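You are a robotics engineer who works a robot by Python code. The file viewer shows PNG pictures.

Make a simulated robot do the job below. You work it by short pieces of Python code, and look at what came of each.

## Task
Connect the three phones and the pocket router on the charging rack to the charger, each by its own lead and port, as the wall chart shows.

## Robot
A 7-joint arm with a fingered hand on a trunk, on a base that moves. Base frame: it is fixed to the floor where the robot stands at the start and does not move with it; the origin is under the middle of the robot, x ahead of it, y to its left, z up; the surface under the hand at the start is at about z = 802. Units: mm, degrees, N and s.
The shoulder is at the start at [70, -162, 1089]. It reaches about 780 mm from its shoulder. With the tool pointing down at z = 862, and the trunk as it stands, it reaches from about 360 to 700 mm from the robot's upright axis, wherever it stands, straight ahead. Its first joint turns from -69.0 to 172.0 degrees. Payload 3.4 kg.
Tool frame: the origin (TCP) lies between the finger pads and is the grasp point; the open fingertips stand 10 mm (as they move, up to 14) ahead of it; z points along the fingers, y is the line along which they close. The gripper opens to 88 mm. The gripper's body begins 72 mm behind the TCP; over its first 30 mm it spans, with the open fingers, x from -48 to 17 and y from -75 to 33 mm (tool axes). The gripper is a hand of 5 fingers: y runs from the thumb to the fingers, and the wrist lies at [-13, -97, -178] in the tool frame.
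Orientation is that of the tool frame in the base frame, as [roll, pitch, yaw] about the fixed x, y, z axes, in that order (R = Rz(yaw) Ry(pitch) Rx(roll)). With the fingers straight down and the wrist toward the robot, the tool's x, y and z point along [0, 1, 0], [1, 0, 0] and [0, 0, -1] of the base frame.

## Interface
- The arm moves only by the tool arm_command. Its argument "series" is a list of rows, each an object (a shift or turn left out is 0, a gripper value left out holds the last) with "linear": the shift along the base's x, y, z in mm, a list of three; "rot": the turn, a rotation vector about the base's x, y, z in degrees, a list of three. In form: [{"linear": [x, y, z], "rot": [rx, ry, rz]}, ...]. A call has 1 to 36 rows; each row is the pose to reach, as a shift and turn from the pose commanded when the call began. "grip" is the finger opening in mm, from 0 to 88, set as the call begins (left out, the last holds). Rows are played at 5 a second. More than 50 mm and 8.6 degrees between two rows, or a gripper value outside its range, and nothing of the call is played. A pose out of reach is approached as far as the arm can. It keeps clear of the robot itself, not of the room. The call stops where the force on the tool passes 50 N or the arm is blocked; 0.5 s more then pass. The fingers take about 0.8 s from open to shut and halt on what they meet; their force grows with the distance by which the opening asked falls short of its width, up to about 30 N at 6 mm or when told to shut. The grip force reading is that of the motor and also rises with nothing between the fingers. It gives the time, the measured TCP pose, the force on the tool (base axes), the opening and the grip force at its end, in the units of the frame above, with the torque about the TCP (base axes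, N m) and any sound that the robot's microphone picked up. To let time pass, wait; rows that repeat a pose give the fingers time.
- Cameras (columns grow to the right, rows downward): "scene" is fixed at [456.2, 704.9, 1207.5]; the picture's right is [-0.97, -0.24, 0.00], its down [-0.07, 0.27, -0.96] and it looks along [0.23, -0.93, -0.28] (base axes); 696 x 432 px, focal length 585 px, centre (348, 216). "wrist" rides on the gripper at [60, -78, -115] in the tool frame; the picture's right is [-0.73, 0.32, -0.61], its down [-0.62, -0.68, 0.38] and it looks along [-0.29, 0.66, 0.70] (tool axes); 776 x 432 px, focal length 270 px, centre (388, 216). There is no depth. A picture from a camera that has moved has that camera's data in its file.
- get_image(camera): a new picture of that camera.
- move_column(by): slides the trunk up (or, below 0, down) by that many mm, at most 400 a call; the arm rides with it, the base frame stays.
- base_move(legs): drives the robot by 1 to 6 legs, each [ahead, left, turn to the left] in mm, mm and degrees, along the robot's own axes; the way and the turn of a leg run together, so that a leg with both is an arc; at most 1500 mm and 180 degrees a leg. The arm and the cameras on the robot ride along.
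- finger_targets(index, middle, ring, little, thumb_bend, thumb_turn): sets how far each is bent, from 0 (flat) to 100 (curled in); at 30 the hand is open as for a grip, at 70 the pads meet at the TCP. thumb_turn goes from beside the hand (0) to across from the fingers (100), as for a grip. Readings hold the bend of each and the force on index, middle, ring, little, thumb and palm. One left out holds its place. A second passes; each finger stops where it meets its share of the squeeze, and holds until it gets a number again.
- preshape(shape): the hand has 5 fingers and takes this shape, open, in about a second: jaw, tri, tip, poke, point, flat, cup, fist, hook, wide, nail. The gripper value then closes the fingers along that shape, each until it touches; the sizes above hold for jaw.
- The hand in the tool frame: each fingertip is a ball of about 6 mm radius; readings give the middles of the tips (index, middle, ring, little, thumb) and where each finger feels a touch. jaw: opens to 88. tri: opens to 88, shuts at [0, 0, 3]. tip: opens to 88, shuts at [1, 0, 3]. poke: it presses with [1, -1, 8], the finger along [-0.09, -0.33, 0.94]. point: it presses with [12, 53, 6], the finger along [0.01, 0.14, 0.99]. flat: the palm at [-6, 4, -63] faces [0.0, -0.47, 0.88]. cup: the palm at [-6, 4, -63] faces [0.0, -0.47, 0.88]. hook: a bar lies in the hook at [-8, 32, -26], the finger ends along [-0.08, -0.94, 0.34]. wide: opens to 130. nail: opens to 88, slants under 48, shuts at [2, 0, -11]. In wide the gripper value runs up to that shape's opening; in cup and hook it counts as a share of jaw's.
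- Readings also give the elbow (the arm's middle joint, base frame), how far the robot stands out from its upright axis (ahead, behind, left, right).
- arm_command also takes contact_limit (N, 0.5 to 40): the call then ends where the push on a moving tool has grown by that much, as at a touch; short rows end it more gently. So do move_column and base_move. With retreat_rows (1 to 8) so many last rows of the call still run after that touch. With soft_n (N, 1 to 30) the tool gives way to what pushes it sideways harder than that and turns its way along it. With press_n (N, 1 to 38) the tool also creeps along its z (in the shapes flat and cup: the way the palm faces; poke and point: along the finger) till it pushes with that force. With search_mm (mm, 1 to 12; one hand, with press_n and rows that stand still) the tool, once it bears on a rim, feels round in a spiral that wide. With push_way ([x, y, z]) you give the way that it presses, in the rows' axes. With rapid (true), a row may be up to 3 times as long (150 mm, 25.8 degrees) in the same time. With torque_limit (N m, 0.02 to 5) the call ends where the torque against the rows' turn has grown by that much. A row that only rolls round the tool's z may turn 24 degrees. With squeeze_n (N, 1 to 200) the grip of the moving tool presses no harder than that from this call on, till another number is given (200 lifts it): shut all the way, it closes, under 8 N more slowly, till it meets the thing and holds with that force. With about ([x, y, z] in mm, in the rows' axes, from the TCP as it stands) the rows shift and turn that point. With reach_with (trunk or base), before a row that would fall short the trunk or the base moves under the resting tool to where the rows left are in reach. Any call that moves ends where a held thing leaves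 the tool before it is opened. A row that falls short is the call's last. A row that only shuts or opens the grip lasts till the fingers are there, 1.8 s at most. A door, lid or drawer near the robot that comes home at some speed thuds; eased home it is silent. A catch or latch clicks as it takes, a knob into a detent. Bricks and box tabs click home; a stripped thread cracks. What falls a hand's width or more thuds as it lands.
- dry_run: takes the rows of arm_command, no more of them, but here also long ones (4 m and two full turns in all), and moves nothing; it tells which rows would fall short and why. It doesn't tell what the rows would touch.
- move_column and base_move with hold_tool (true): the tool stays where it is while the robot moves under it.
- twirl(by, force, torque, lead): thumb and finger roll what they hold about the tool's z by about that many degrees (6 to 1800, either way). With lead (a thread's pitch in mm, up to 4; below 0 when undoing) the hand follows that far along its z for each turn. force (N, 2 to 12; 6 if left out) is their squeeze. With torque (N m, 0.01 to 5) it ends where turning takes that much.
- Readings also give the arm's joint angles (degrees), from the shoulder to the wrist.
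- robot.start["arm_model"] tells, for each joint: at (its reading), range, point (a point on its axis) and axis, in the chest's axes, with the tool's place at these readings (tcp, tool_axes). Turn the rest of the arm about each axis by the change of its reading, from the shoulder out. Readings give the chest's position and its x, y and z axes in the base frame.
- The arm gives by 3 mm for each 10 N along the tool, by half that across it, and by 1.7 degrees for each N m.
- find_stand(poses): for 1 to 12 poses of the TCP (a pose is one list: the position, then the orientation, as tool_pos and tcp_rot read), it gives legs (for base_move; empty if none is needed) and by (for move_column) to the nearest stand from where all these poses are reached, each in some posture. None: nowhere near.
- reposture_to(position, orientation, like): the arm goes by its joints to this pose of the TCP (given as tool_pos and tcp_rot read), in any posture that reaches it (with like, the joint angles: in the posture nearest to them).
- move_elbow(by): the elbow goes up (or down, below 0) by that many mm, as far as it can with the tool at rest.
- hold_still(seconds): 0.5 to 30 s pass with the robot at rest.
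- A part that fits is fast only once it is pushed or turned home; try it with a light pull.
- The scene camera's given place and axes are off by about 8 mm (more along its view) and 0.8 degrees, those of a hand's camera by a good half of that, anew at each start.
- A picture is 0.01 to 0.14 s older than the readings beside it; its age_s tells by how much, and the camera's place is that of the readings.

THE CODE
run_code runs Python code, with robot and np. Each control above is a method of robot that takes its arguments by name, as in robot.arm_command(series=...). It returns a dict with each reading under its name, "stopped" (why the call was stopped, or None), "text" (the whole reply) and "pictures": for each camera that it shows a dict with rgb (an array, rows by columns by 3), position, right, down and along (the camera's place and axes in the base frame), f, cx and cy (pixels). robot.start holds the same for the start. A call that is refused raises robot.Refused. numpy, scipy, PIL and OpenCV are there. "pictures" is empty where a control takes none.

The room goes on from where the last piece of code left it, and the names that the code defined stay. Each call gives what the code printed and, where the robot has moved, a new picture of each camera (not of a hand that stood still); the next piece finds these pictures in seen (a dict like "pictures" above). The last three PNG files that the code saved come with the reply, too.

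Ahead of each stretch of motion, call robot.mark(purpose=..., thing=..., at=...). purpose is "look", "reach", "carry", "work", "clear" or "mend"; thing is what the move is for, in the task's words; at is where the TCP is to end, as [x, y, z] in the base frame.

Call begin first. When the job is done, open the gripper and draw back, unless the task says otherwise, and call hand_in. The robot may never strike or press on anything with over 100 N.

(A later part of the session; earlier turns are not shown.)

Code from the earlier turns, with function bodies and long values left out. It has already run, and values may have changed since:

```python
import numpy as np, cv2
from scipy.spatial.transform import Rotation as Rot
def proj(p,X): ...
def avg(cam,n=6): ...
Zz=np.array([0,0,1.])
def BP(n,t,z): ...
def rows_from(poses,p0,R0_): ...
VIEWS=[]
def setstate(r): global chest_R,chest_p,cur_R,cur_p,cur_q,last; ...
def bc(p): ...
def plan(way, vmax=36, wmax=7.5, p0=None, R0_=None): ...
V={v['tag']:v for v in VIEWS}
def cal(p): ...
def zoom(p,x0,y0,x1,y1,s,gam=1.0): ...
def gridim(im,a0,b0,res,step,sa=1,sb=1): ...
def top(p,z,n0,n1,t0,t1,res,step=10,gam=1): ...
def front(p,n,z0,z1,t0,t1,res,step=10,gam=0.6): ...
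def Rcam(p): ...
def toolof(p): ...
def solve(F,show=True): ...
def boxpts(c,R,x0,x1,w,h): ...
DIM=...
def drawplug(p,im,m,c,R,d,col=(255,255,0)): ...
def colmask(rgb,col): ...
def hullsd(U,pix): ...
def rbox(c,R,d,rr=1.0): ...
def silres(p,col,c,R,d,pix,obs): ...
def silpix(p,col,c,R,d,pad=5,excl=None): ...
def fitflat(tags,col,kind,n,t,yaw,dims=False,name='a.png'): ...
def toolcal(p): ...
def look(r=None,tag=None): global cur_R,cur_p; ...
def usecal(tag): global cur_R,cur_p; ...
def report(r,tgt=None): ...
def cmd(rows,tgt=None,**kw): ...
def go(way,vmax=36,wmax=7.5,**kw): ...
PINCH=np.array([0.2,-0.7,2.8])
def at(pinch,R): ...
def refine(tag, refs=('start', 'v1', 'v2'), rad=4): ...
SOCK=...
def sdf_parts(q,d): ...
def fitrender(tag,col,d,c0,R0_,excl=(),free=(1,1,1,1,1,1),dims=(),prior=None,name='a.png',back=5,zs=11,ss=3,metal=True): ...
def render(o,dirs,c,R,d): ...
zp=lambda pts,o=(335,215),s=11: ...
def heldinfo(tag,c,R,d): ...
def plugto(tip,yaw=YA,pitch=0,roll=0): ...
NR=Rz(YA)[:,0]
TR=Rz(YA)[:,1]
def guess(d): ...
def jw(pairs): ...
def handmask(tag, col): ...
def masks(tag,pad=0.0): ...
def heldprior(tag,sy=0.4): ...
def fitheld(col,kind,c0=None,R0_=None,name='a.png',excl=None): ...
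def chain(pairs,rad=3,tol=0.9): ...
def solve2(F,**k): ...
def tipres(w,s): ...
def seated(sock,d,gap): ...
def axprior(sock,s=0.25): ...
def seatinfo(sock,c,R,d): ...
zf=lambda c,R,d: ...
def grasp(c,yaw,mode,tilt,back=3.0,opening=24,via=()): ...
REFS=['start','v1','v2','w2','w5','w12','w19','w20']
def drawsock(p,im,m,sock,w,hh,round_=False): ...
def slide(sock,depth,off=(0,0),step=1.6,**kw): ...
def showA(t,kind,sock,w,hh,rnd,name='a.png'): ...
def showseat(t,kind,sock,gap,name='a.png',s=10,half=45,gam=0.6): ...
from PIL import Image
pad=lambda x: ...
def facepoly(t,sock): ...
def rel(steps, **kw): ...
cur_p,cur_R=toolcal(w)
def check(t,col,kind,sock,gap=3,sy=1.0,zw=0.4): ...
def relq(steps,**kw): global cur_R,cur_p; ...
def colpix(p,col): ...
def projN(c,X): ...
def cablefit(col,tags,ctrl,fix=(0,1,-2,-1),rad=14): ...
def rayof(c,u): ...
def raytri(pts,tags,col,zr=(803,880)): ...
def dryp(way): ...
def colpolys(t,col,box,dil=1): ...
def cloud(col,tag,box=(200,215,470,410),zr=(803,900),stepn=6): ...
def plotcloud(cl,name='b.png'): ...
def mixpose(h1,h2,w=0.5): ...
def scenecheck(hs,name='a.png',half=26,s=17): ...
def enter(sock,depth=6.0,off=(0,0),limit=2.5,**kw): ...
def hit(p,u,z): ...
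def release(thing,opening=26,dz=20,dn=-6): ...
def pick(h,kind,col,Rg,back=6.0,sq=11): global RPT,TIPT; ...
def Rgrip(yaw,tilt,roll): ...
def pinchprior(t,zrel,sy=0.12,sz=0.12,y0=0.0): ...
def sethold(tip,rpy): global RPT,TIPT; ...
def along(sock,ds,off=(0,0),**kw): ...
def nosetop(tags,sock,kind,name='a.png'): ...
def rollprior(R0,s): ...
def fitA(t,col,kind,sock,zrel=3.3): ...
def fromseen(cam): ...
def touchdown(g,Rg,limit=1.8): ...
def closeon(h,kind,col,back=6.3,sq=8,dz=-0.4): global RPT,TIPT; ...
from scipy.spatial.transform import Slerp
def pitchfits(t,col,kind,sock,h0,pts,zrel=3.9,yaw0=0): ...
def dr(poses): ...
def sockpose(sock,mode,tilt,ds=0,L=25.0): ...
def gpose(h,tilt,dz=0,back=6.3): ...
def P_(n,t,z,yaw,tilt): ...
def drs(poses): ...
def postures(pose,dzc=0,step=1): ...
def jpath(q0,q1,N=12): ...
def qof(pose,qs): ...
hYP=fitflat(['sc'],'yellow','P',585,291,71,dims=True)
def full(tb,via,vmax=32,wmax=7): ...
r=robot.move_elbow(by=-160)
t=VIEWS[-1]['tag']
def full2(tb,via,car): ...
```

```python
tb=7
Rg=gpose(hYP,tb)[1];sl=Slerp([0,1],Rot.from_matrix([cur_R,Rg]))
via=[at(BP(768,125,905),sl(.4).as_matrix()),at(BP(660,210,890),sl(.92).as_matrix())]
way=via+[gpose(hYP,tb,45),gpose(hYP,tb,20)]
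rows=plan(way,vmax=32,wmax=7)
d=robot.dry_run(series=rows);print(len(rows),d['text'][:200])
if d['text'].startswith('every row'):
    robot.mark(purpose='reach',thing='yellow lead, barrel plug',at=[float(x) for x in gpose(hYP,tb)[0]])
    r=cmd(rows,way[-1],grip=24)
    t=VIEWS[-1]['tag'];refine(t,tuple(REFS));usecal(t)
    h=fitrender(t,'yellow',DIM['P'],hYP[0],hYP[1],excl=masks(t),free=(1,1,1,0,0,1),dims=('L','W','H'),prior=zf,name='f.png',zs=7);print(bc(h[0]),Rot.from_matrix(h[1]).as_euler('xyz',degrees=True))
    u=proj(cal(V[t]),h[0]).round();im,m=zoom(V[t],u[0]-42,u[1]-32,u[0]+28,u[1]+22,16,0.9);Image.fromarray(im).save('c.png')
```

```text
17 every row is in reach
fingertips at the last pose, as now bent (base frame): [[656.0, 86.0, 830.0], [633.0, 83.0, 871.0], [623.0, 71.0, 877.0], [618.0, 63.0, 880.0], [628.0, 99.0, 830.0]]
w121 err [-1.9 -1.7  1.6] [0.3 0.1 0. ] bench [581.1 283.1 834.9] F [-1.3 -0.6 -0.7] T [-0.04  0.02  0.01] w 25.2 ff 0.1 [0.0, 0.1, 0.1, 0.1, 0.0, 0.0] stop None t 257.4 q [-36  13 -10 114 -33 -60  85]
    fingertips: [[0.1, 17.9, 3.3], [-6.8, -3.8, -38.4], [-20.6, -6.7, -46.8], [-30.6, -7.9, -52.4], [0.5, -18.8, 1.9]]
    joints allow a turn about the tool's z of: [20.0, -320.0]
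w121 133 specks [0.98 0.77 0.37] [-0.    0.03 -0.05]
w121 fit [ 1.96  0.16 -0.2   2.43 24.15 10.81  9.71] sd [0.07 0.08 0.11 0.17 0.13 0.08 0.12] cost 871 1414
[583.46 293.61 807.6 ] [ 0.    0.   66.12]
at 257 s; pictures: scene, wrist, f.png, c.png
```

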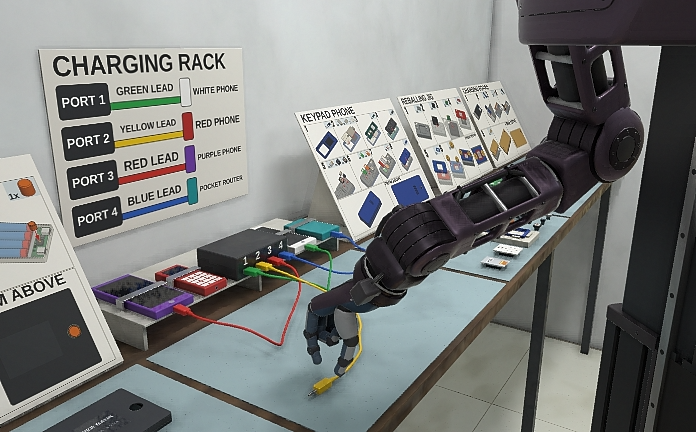

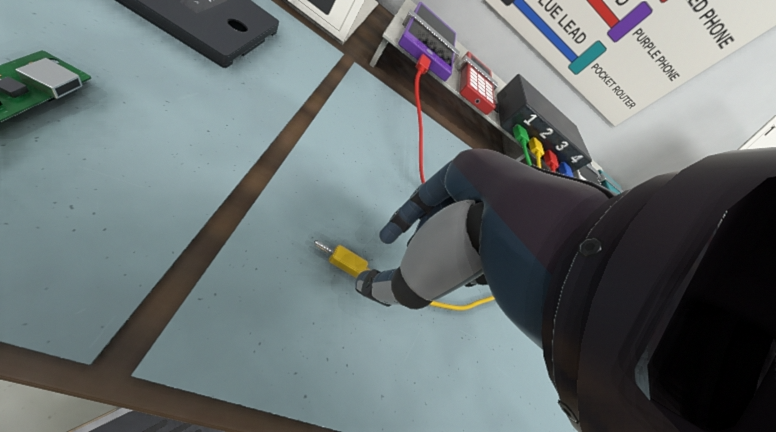

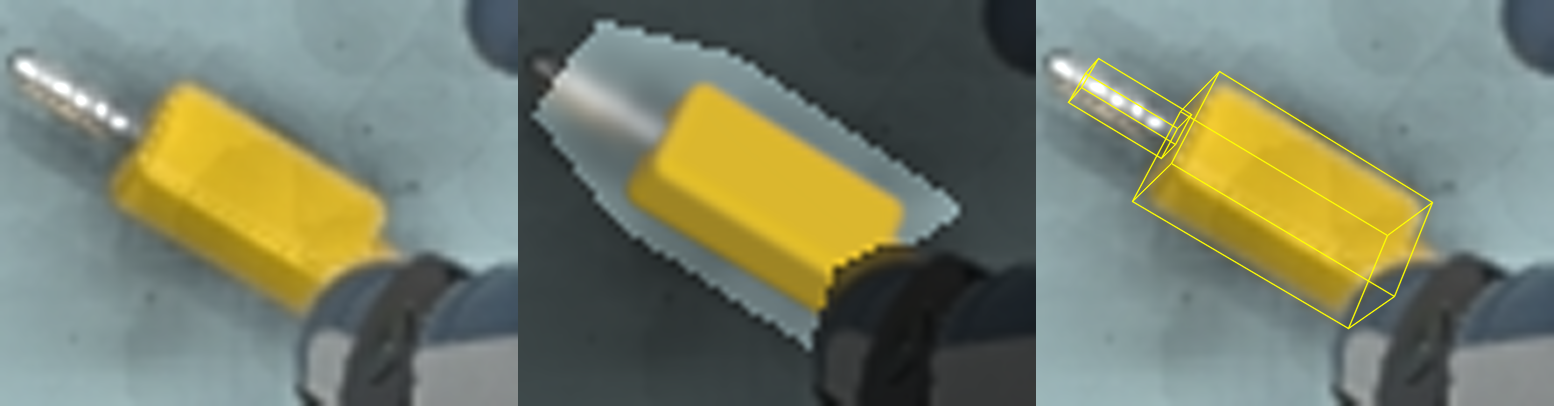

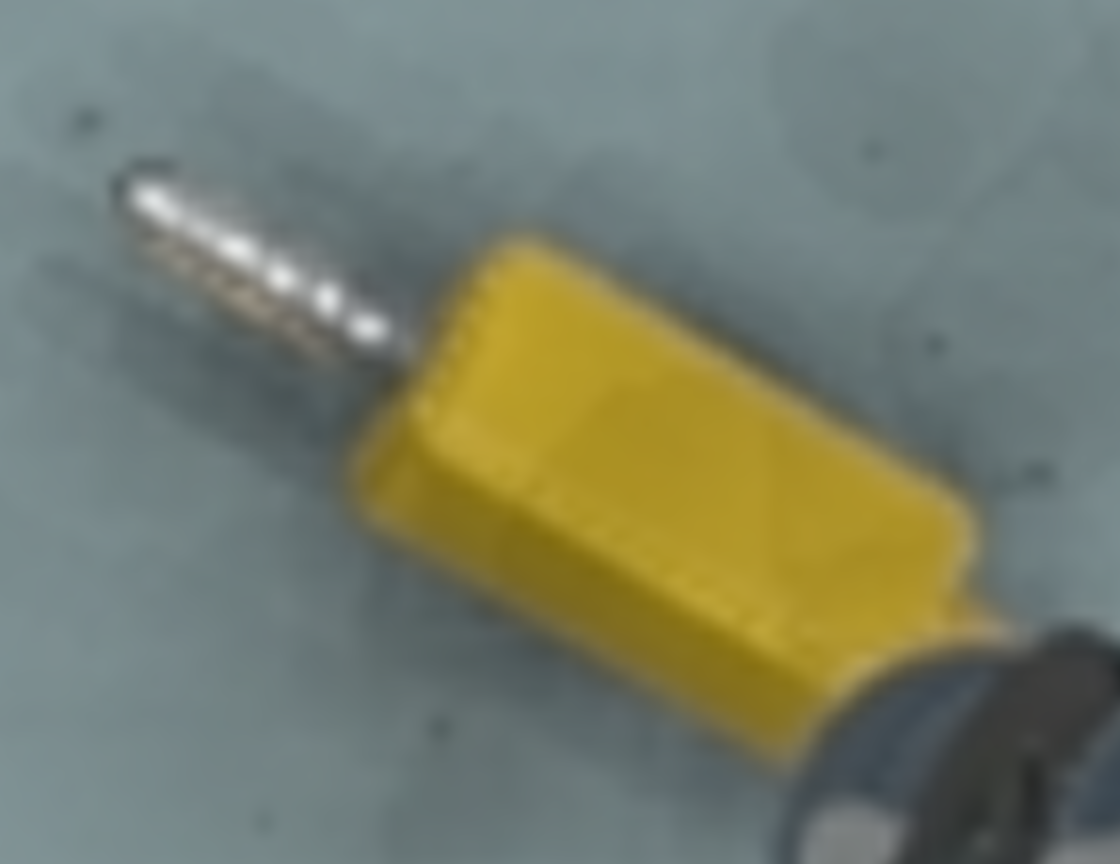

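```python
t='w121';usecal(t)
u=proj(cal(V[t]),h[0]).round()
tp_=hit(V[t],(u[0]-42+118/16,u[1]-32+182/16),807.6);print('tip',tp_,(BP(*tp_)-h[0])@h[1])
DIM['P'].update(L=24.15,W=10.9,H=9.65,l=float(round(((BP(*tp_)-h[0])@h[1])[0]-24.15/2,1)));print(DIM['P'])
hYP=fitrender(t,'yellow',DIM['P'],h[0],h[1],excl=masks(t),free=(1,1,1,0,0,1),prior=zf,name='f.png',zs=7);yw=Rot.from_matrix(hYP[1]).as_euler('xyz',degrees=True)[2];print(bc(hYP[0]),yw)
c,Rp,_=hYP
Rg=Rgrip(yw,7,-1.0);g=c-5.8*Rp[:,0];g[2]=810.5
r=go([at(g+4*Zz,Rg)],vmax=10)
t=touchdown(g,Rg)
hYP2=fitrender(t,'yellow',DIM['P'],hYP[0],hYP[1],excl=masks(t),free=(1,1,1,0,0,1),prior=zf,name='b.png',zs=6);print(bc(hYP2[0]),Rot.from_matrix(hYP2[1]).as_euler('xyz',degrees=True));heldinfo(t,*hYP2)
```

```text
tip [586.17 319.5  807.6 ] [26.04  0.08  0.  ]
{'L': 24.15, 'W': 10.9, 'H': 9.65, 'l': 14.0, 'w': 3.5, 'h': 3.5, 'rr': 1.8, 'r0': 3.2, 'r1': 2.0, 'sl': 10.0, 'rc': 1.75, 'round': True}
w121 fit [ 0.01 -0.04 -0.05 -0.02] sd [0.06 0.06 0.1  0.17] cost 964 1694
[583.5  293.61 807.55] 66.10668255743326
w122 err [ 3.2 -1.7 -2.3] [-0.3 -0.1 -0.2] bench [586.6 285.5 814.9] F [-0.6  0.   0.1] T [ 0.01 -0.01  0.01] w 25.2 ff 0.1 [0.0, 0.0, 0.0, 0.1, 0.0, 0.0] stop None t 258.7 q [-34  13 -10 108 -34 -56  85]
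    fingertips: [[0.1, 17.9, 3.3], [-6.8, -3.8, -38.4], [-20.6, -6.7, -46.8], [-30.6, -7.9, -52.4], [0.5, -18.8, 1.9]]
    joints allow a turn about the tool's z of: [20.0, -320.0]
w122 107 specks [-1.52  1.77  0.67] [ 0.01  0.11 -0.08]
pinch [584.22 287.7  812.69] [582.88 287.84 810.5 ]
w123 err [-0.3 -0.7  2.2] [0.3 0.2 0.3] bench [583.2 286.5 814. ] F [ 0.3 -0.1  0.9] T [ 0.    0.02 -0.02] w 25.3 ff 0.0 [0.1, 0.0, 0.1, 0.1, 0.5, 0.0] stop stopped in row 3: the force on the tool changed by as much as was asked; the commanded pose now lies on the row's line, as far along as the tool got t 260.2 q [-34  14 -10 108 -33 -55  85]
    fingertips: [[0.1, 17.9, 3.3], [-6.8, -3.8, -38.4], [-20.6, -6.7, -46.8], [-30.6, -7.9, -52.4], [0.2, -17.8, 2.3]]
    touch: [-, -, -, -, [-5.5, -19.4, 8.8]]
    joints allow a turn about the tool's z of: [20.0, -330.0]
    stopped in row 3: the force on the tool changed by as much as was asked; the commanded pose now lies on the row's line, as far along as the tool got
w123 109 specks [ 0.62  1.47 -1.02] [-0.05  0.01 -0.02]
pinch [583.18 288.5  810.26] [582.88 287.84 810.5 ]
w123 fit [-0.09  0.09  0.11 -0.39] sd [0.04 0.07 0.09 0.15] cost 1398 1948
[583.4  293.52 807.66] [ 0.    0.   65.71]
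finger balls in plug axes [ -4.8 -19.    2.3] [-5.3 16.8  2.9]
roll,pitch(+nose down),yaw vs rack [ 0.   0.  83.7] tip [586.4 319.4 807.7]
at 260 s; pictures: scene, wrist, f.png, b.png
```

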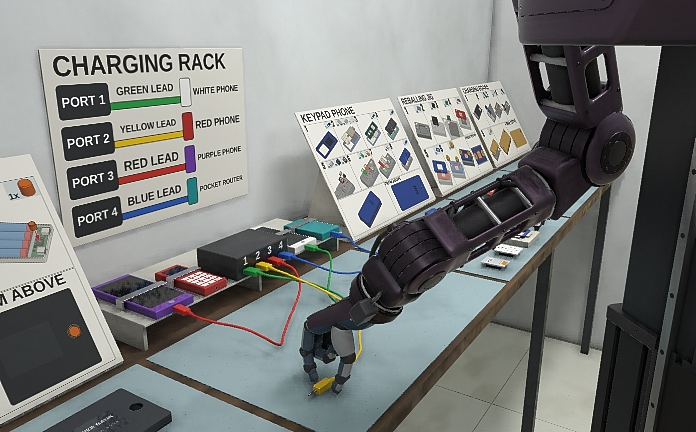

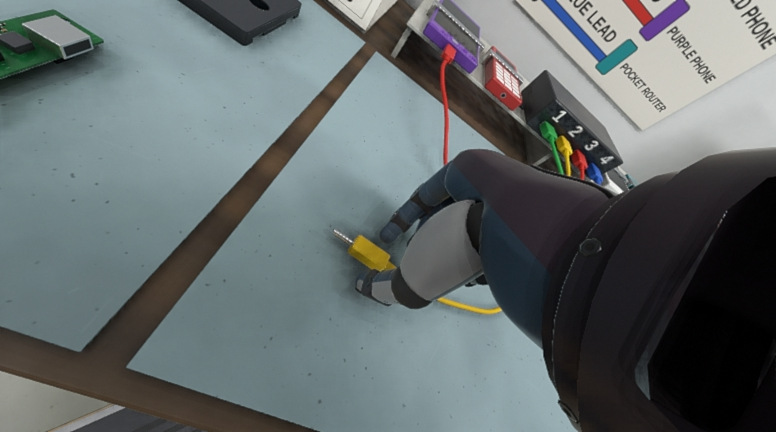

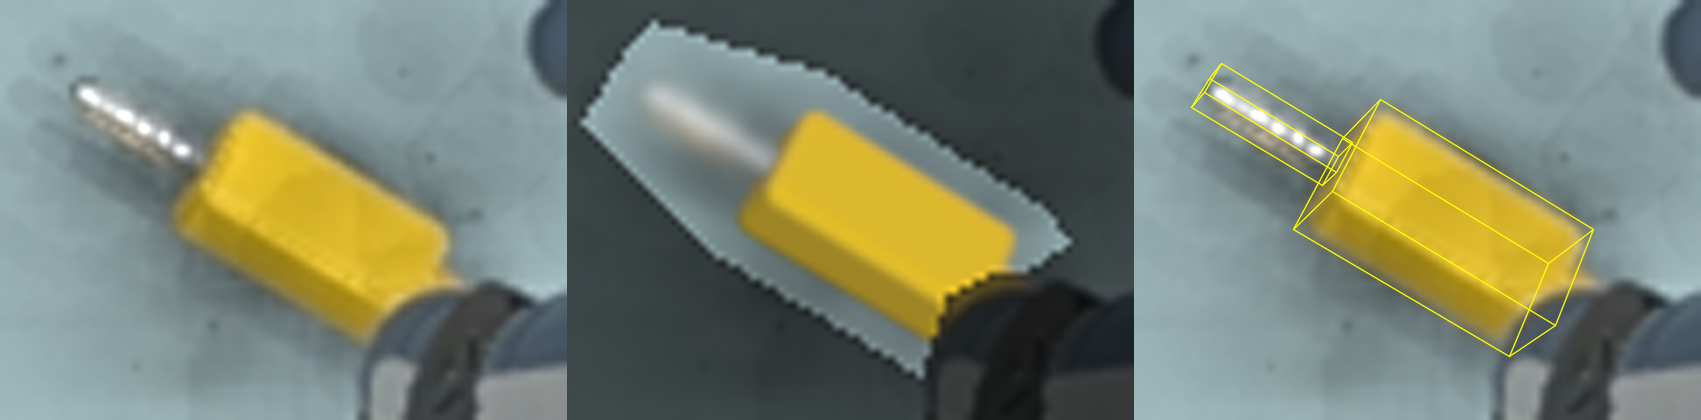

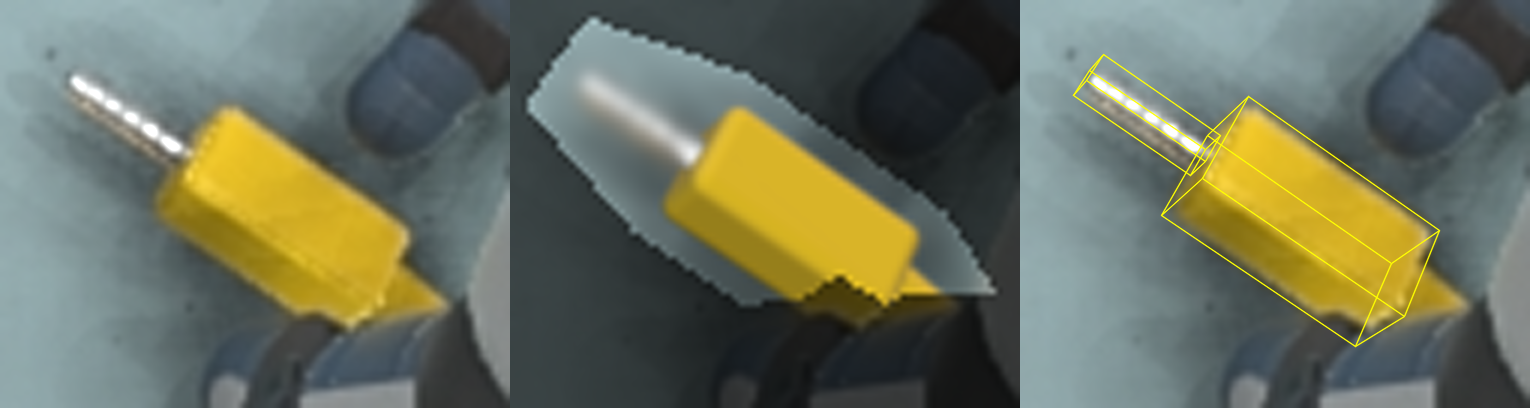

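```python
c,Rp,_=hYP2
pin=cur_p+cur_R@PINCH;e=(c-6.0*Rp[:,0]-pin)*[1,1,0];e=np.clip(e,-1.5,1.5)*0.7+0.1*Zz
r=cmd([{'linear':[float(x) for x in e]}]*5,None,grip=0,squeeze_n=8)
t=VIEWS[-1]['tag'];refine(t,tuple(REFS));usecal(t);print('pinch',bc(cur_p+cur_R@PINCH))
hYP3=fitrender(t,'yellow',DIM['P'],c,Rp,excl=masks(t),free=(1,1,1,1,0,1),prior=zf,name='f.png',zs=6)
print(bc(hYP3[0]));TIPT,RPT=heldinfo(t,*hYP3)
```

```text
w124 bench [583.3 286.5 811.9] F [-0.2  0.   0.5] T [ 0.01  0.01 -0.02] w 7.2 ff 7.9 [7.1, 0.0, 0.0, 0.1, 7.4, 0.1] stop None t 262.3 q [-34  14 -10 108 -33 -55  85]
    mean force: [0.18, -0.14, -0.09]
    fingertips: [[1.2, 9.9, 3.4], [-7.3, -2.2, -47.8], [-20.4, -5.2, -52.6], [-30.0, -6.2, -58.5], [0.0, -9.1, 2.4]]
    touch: [[0.9, 4.9, 3.1], -, -, -, [0.1, -6.7, 3.0]]
    joints allow a turn about the tool's z of: [20.0, -330.0]
w124 95 specks [0.29 0.09 0.99] [-0.06  0.06  0.  ]
pinch [582.92 287.1  810.14]
w124 fit [-0.31 -0.7  -0.09 -0.62  3.4 ] sd [0.05 0.08 0.1  0.73 0.29] cost 1166 1514
[584.06 293.13 807.57]
finger balls in plug axes [-5.5 -9.9  2.1] [-5.9  9.2  2.9]
roll,pitch(+nose down),yaw vs rack [-0.6  0.  87.1] tip [585.5 319.2 807.6]
at 262 s; pictures: scene, wrist, f.png
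```

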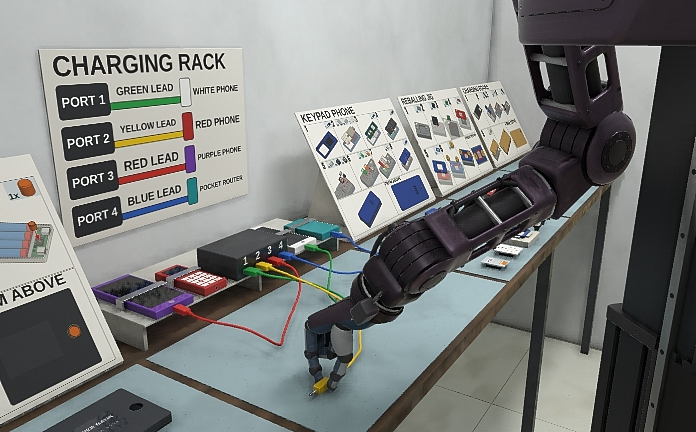

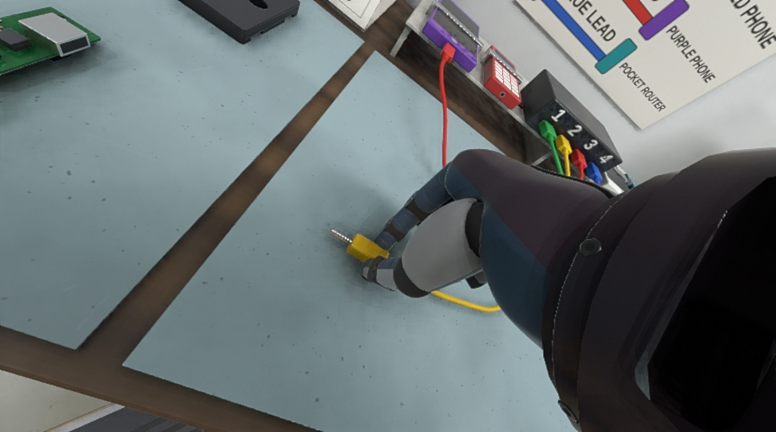

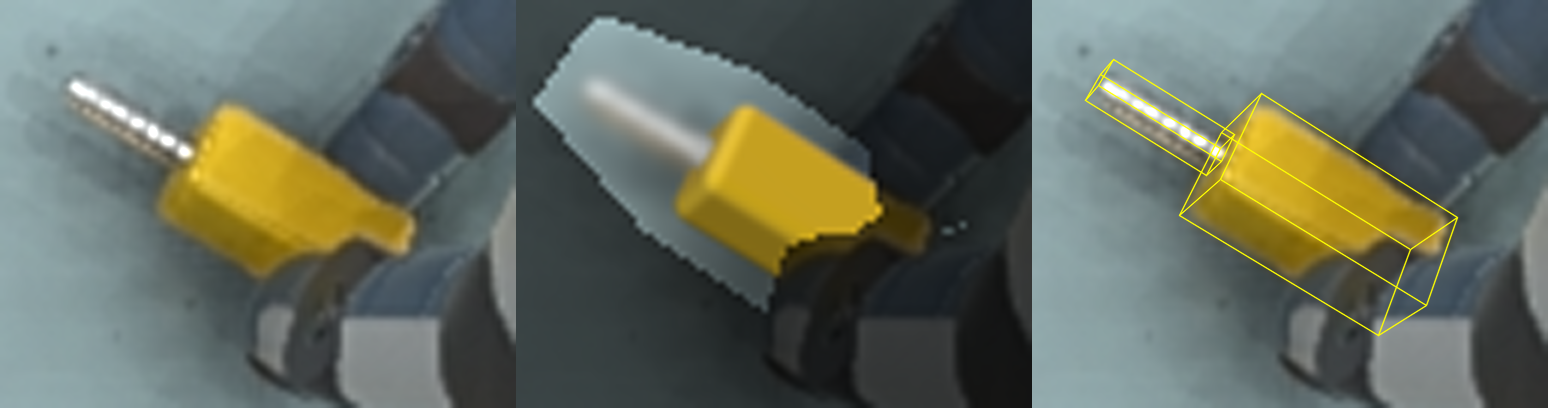

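```python
usecal('w124')
c,Rp,dP=hYP3
e=Rot.from_matrix(Rp).as_euler('xyz',degrees=True)
Rp2=Rot.from_euler('xyz',[0,0,e[2]],degrees=True).as_matrix()
TIPT,RPT=heldinfo('w124',c,Rp2,dP)
s=BP(*SOCK['redph'])
pe,Re=plugto(s-6*NR)
sl=Slerp([0,1],Rot.from_matrix([cur_R,Re]))
pin=cur_p+cur_R@PINCH
for car in ([((622,268,872),.13),((712,222,892),.48),((762,213,872),.9)],[((625,262,872),.13),((715,200,892),.48),((762,205,872),.9)],[((635,250,872),.18),((725,175,892),.62),((765,200,872),.95)]):
    way=[at(pin+22*Zz,cur_R)]+[at(BP(*p_),sl(f_).as_matrix()) for p_,f_ in car]+[plugto(s-17*NR+3*Zz),plugto(s-6*NR)]
    rows=plan(way,vmax=24,wmax=6)
    d=robot.dry_run(series=rows+rows_from([plugto(s+12*NR),plugto(s+28*NR)],cur_p,cur_R));print(len(rows),d['text'][:200])
    if d['text'].startswith('every row'):break
for rw in rows:
    R=Rot.from_rotvec(np.radians(rw['rot'])).as_matrix()@cur_R;p=cur_p+rw['linear'];print(bc(p+R@PINCH).round(),bc(p+R@TIPT).round())
if d['text'].startswith('every row'):
    robot.mark(purpose='carry',thing='yellow lead, barrel plug to the red phone',at=[float(x) for x in pe])
    r=cmd(rows,way[-1])
    t=VIEWS[-1]['tag'];refine(t,tuple(REFS));usecal(t)
    print('tip',bc(cur_p+cur_R@TIPT))
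    alts=pitchfits(t,'yellow','P','redph',(*guess(DIM['P']),DIM['P']),(4,0,-4),zrel=2.5)
    V['sc']=avg('scene',10);V['sc']['tag']='sc'
    scenecheck(alts)
    im=top(V[t],849.8,790,850,190,245,1/14,5,0.7).astype(np.uint8).copy();Image.fromarray(im).save('b.png')
```

```text
finger balls in plug axes [-5.5 -9.8  2.2] [-5.9  9.2  2.8]
roll,pitch(+nose down),yaw vs rack [ 0.   0.  87.1] tip [585.5 319.2 807.6]
19 every row is in reach
fingertips at the last pose, as now bent (base frame): [[852.0, -56.0, 851.0], [843.0, -40.0, 901.0], [830.0, -32.0, 904.0], [822.0, -28.0, 908.0], [858.0, -38.0, 852.0]]
[583. 287. 819.] [585. 319. 817.]
[585. 286. 840.] [587. 318. 837.]
[598. 280. 857.] [603. 311. 854.]
[616. 271. 869.] [624. 302. 867.]
[635. 261. 877.] [646. 291. 874.]
[654. 251. 882.] [668. 280. 880.]
[673. 240. 887.] [690. 268. 884.]
[690. 231. 890.] [710. 257. 887.]
[705. 224. 892.] [727. 248. 889.]
[716. 221. 892.] [740. 242. 889.]
[725. 218. 891.] [751. 237. 888.]
[732. 216. 889.] [760. 232. 886.]
[739. 214. 886.] [768. 227. 883.]
[746. 213. 882.] [776. 223. 879.]
[753. 213. 877.] [785. 220. 874.]
[763. 213. 872.] [795. 217. 869.]
[773. 215. 863.] [805. 215. 860.]
[788. 217. 854.] [820. 216. 851.]
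[795. 217. 852.] [827. 216. 850.]
w125 err [ 0.1 -0.6 -1.3] [-0.2  0.2  0.2] bench [794.  215.5 853.8] F [-0.   0.1  0.2] T [ 0.01 -0.02  0.01] w 7.2 ff 8.2 [6.9, 0.1, 0.0, 0.1, 6.8, 0.0] stop None t 267.0 q [ 24  -5  51  72 -60 -81 100]
    fingertips: [[1.2, 9.9, 3.4], [-7.0, -1.1, -49.3], [-21.1, -3.9, -55.8], [-31.1, -4.4, -58.9], [0.0, -9.1, 2.4]]
    touch: [[1.5, 6.2, 3.8], -, -, -, [-0.5, -5.5, 2.5]]
    joints allow a turn about the tool's z of: [100.0, -150.0]
w125 94 specks [0.65 0.78 0.3 ] [ 0.02  0.06 -0.  ]
tip [827.28 216.01 848.73]
w125 fit [-0.05 -0.8  -0.35 -0.12  0.   -3.5 ] sd [0.03 0.05 0.07 0.29 0.05 0.23] cost 1068 1491
finger balls in plug axes [-5.  -9.4  2.2] [-6.7  9.6  2.8]
roll,pitch(+nose down),yaw vs rack [-0.4  4.  -3.5] tip [827.1 213.5 846.7]
redph gap 19.56 front [813.1 214.5 847.6] roll,pitch,yaw [-0.4  4.  -3.5]
w125 fit [ 0.07 -0.55  0.06 -0.41 -0.   -1.02] sd [0.03 0.05 0.07 0.28 0.05 0.23] cost 1049 1493
finger balls in plug axes [-5.4 -9.4  2.2] [-6.2  9.6  2.8]
roll,pitch(+nose down),yaw vs rack [-0.4 -0.  -1. ] tip [827.3 214.9 848.9]
redph gap 19.35 front [813.3 215.2 848.9] roll,pitch,yaw [-0.4 -0.  -1. ]
w125 fit [ 0.28 -0.3   0.41 -0.39  0.01  1.28] sd [0.04 0.05 0.07 0.28 0.05 0.24] cost 1078 1487
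finger balls in plug axes [-5.8 -9.4  2.2] [-5.8  9.6  2.9]
roll,pitch(+nose down),yaw vs rack [-0.5 -4.   1.3] tip [827.5 216.2 851.1]
redph gap 19.21 front [813.5 216.  850.1] roll,pitch,yaw [-0.5 -4.   1.3]
at 267 s; pictures: scene, wrist, a.png, b.png
```

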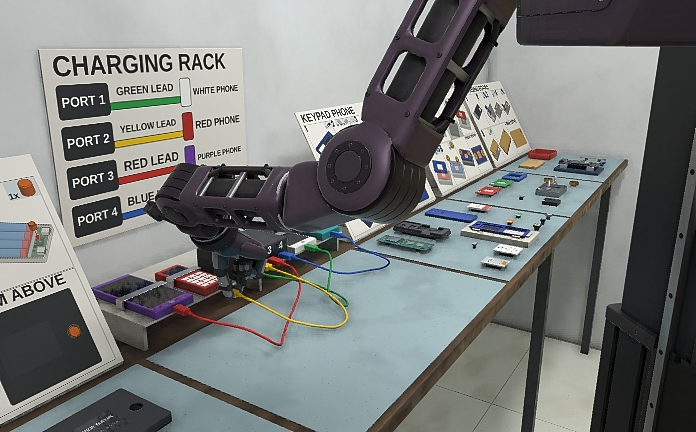

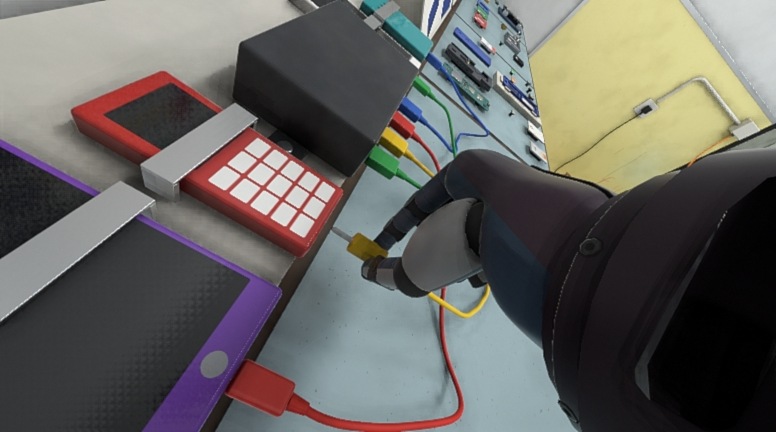

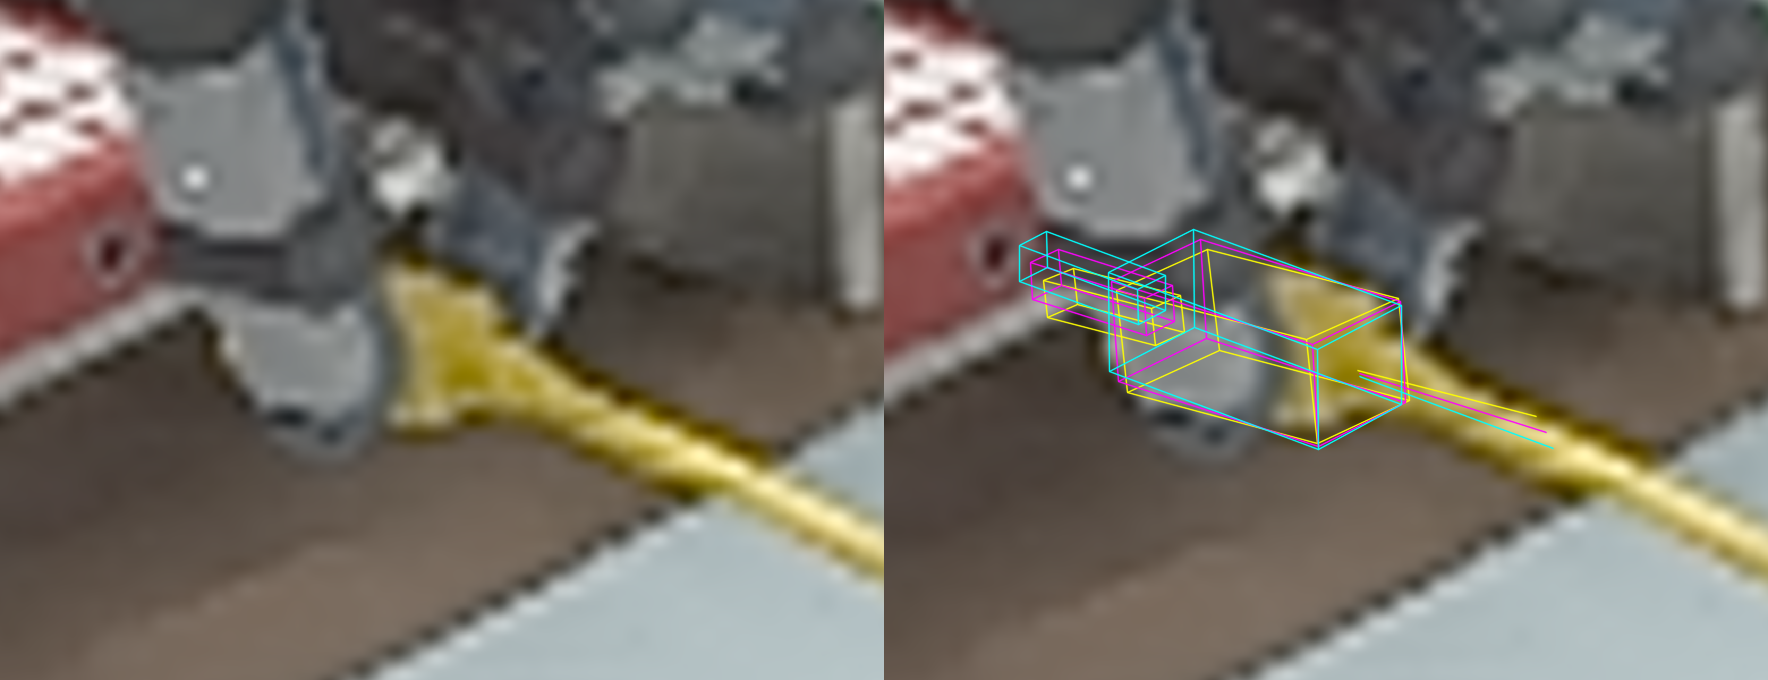

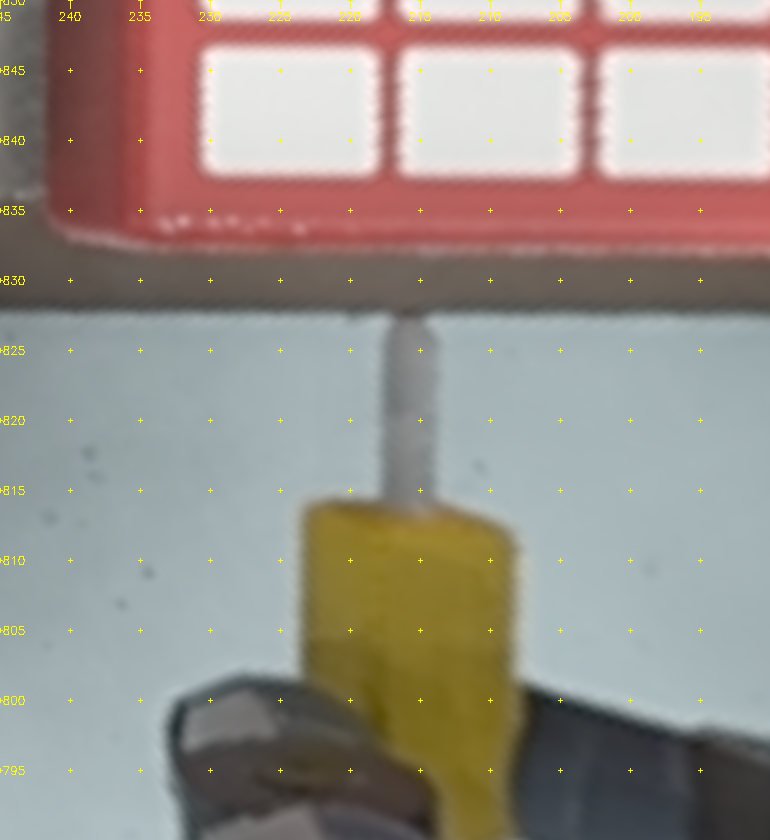

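```python
TIPT,RPT=heldinfo('w125',*mixpose(alts[1],alts[2],0.45))
robot.mark(purpose='work',thing='yellow lead, barrel plug into the red phone',at=[float(x) for x in plugto(s+14*NR)[0]])
ds=[-4.2,-2.8,-1.4,-0.2,1.0,2.4,4.2,6.2,8.2,9.8,11]
t=along('redph',ds,off=(0.1,0.1),contact_limit=3.0)
alts=pitchfits(t,'yellow','P','redph',(*guess(DIM['P']),DIM['P']),(4,0,-4),zrel=2.5)
V['sc']=avg('scene',10);V['sc']['tag']='sc'
scenecheck(alts)
im=top(V[t],849.8,790,850,190,245,1/14,5,0.7).astype(np.uint8).copy();Image.fromarray(im).save('b.png')
```

```text
finger balls in plug axes [-5.6 -9.4  2.2] [-6.   9.6  2.8]
roll,pitch(+nose down),yaw vs rack [-0.4 -1.8  0. ] tip [827.4 215.5 849.9]
w126 err [-7.5  0.2  0.2] [-0.1 -0.3 -0.5] bench [803.5 216.7 855.4] F [-2.   0.7 -0.8] T [ 0.02 -0.   -0.02] w 6.3 ff 8.3 [6.7, 0.1, 0.0, 0.0, 6.8, 0.0] stop stopped in row 10: the force on the tool changed by as much as was asked; the commanded pose now lies on the row's line, as far along as the tool got t 269.4 q [ 27  -4  53  68 -62 -80  99]
    fingertips: [[1.2, 9.9, 3.4], [-7.0, -1.1, -49.3], [-21.1, -3.9, -55.8], [-31.1, -4.4, -58.9], [1.2, -9.7, 3.4]]
    touch: [[1.5, 4.9, 2.5], -, -, -, [1.3, -6.7, 3.1]]
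    joints allow a turn about the tool's z of: [90.0, -150.0]
    stopped in row 10: the force on the tool changed by as much as was asked; the commanded pose now lies on the row's line, as far along as the tool got
w126 47 specks [0.72 0.19 0.24] [-0.01 -0.02  0.03]
tip (if held as before) [837.05 215.87 850.54] [832.7, 215.7, 849.8]
w126 fit [-0.2  -0.26 -0.76 -0.33  0.02 -3.77] sd [0.03 0.04 0.07 0.29 0.05 0.24] cost 775 1127
finger balls in plug axes [-5.  -9.5  2.4] [-5.2 10.1  2.4]
roll,pitch(+nose down),yaw vs rack [-0.6  4.  -3.8] tip [836.7 214.1 847.8]
redph gap 9.96 front [822.7 215.1 848.8] roll,pitch,yaw [-0.6  4.  -3.8]
w126 fit [-0.14 -0.02 -0.39 -0.54  0.02 -1.57] sd [0.03 0.05 0.07 0.28 0.05 0.24] cost 802 1131
finger balls in plug axes [-5.3 -9.5  2.4] [-4.8 10.1  2.4]
roll,pitch(+nose down),yaw vs rack [-0.5  0.  -1.6] tip [836.9 215.3 850. ]
redph gap 9.79 front [822.9 215.8 850. ] roll,pitch,yaw [-0.5  0.  -1.6]
w126 fit [ 0.02  0.18 -0.09 -0.51  0.02  0.61] sd [0.04 0.05 0.07 0.28 0.05 0.25] cost 836 1132
finger balls in plug axes [-5.6 -9.5  2.5] [-4.4 10.   2.4]
roll,pitch(+nose down),yaw vs rack [-0.5 -4.   0.6] tip [837.  216.5 852.1]
redph gap 9.65 front [823.  216.4 851.1] roll,pitch,yaw [-0.5 -4.   0.6]
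at 269 s; pictures: scene, wrist, a.png, b.png
```

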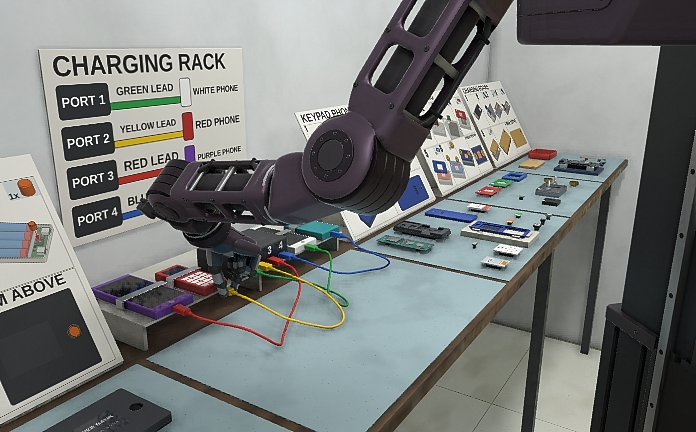

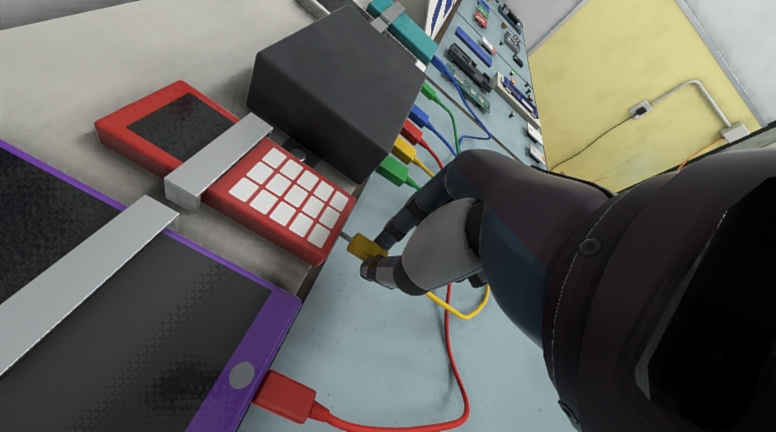

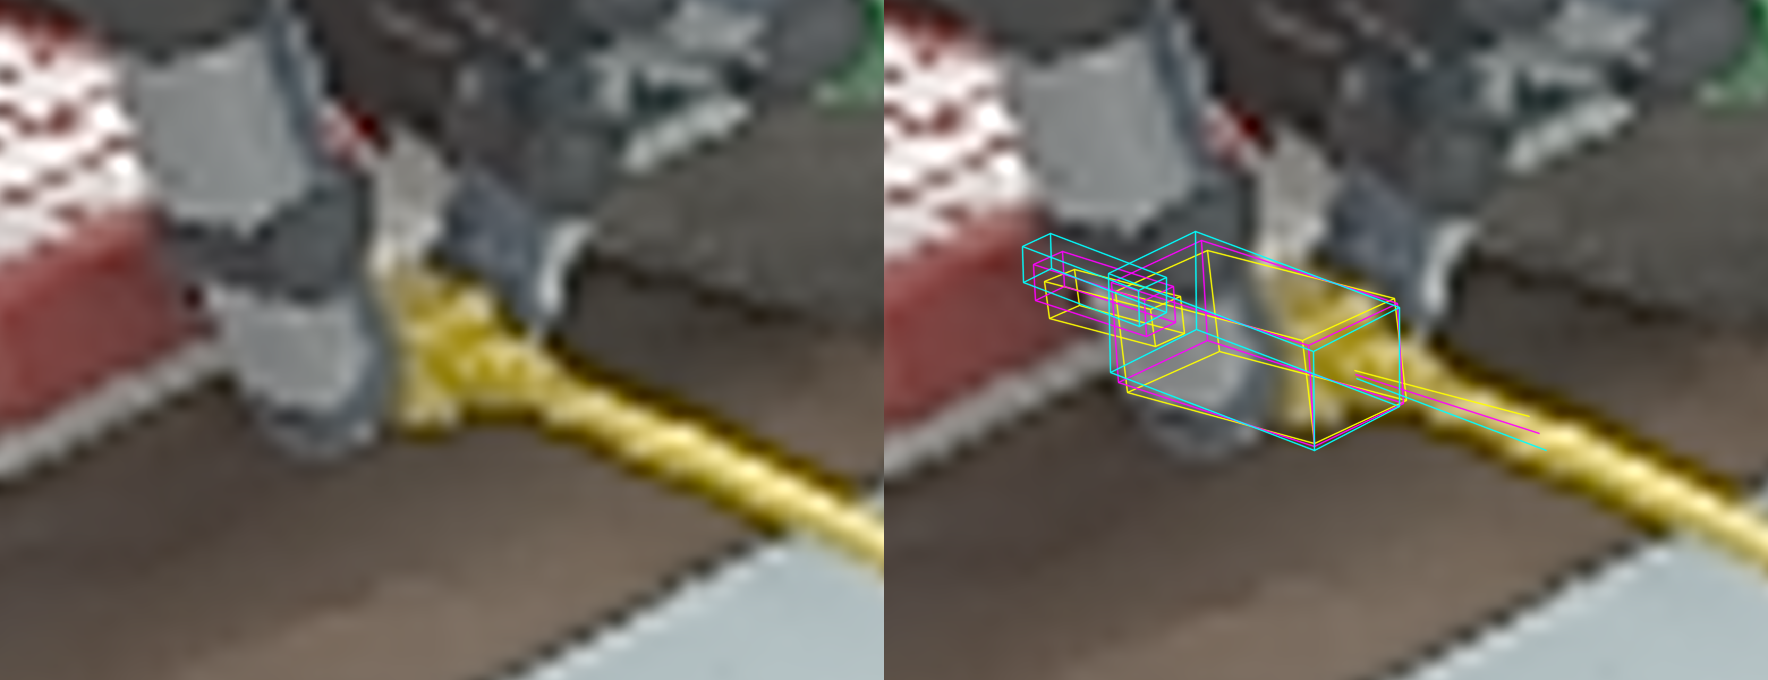

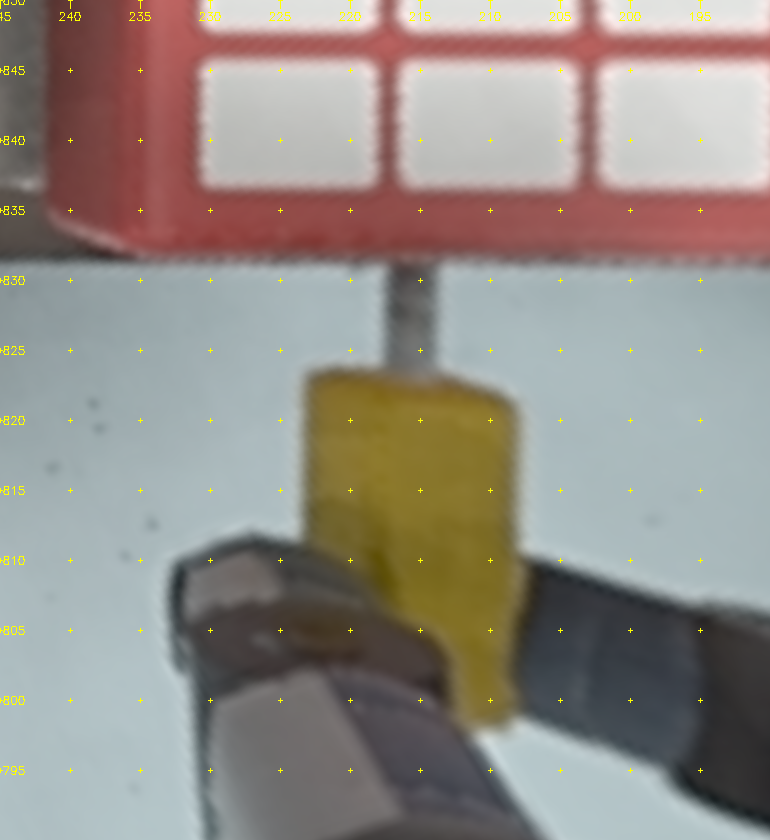

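```python
st=[(0.3,0.1,0),(0.8,0.3,-0.1)]+[(x,0.3+2.0*min(1,x/14),-0.1-1.6*min(1,x/16)) for x in (2.6,5,7.5,10,12.5,15,17.5,19.5)]
d=robot.dry_run(series=[{'linear':[float(x) for x in a*NR+b*TR+c*Zz]} for a,b,c in st+[(26,2.3,-1.7)]]);print(d['text'][:100])
t,r=relq(st,grip=0,squeeze_n=27,contact_limit=16)
refine(t,tuple(REFS));usecal(t)
im=top(V[t],854.6,790,850,190,245,1/14,5,0.7).astype(np.uint8).copy();Image.fromarray(im).save('b.png')
showseat(t,'P','redph',0)
```

```text
every row is in reach
fingertips at the last pose, as now bent (base frame): [[854.0, -54.0, 851.0],
w127 bench [817.3 216.8 853.8] F [-13.3  -3.1   2. ] T [-0.06  0.04 -0.07] w 5.5 ff 27.7 [25.6, 0.0, 0.1, 0.0, 22.6, 0.0] stop None t 271.9 q [ 31  -2  57  61 -66 -78 100]
    fingertips: [[1.2, 9.9, 3.4], [-7.5, -1.2, -49.5], [-20.7, -3.5, -55.5], [-31.1, -4.4, -58.9], [-2.3, -7.5, 0.9]]
    touch: [[0.6, 7.2, 3.2], -, -, -, [-1.9, -4.8, 2.0]]
    joints allow a turn about the tool's z of: [50.0, -220.0]
    heard: snap
w127 64 specks [-0.44  0.69  0.31] [0.04 0.01 0.07]
at 272 s; pictures: scene, wrist, b.png, a.png
```

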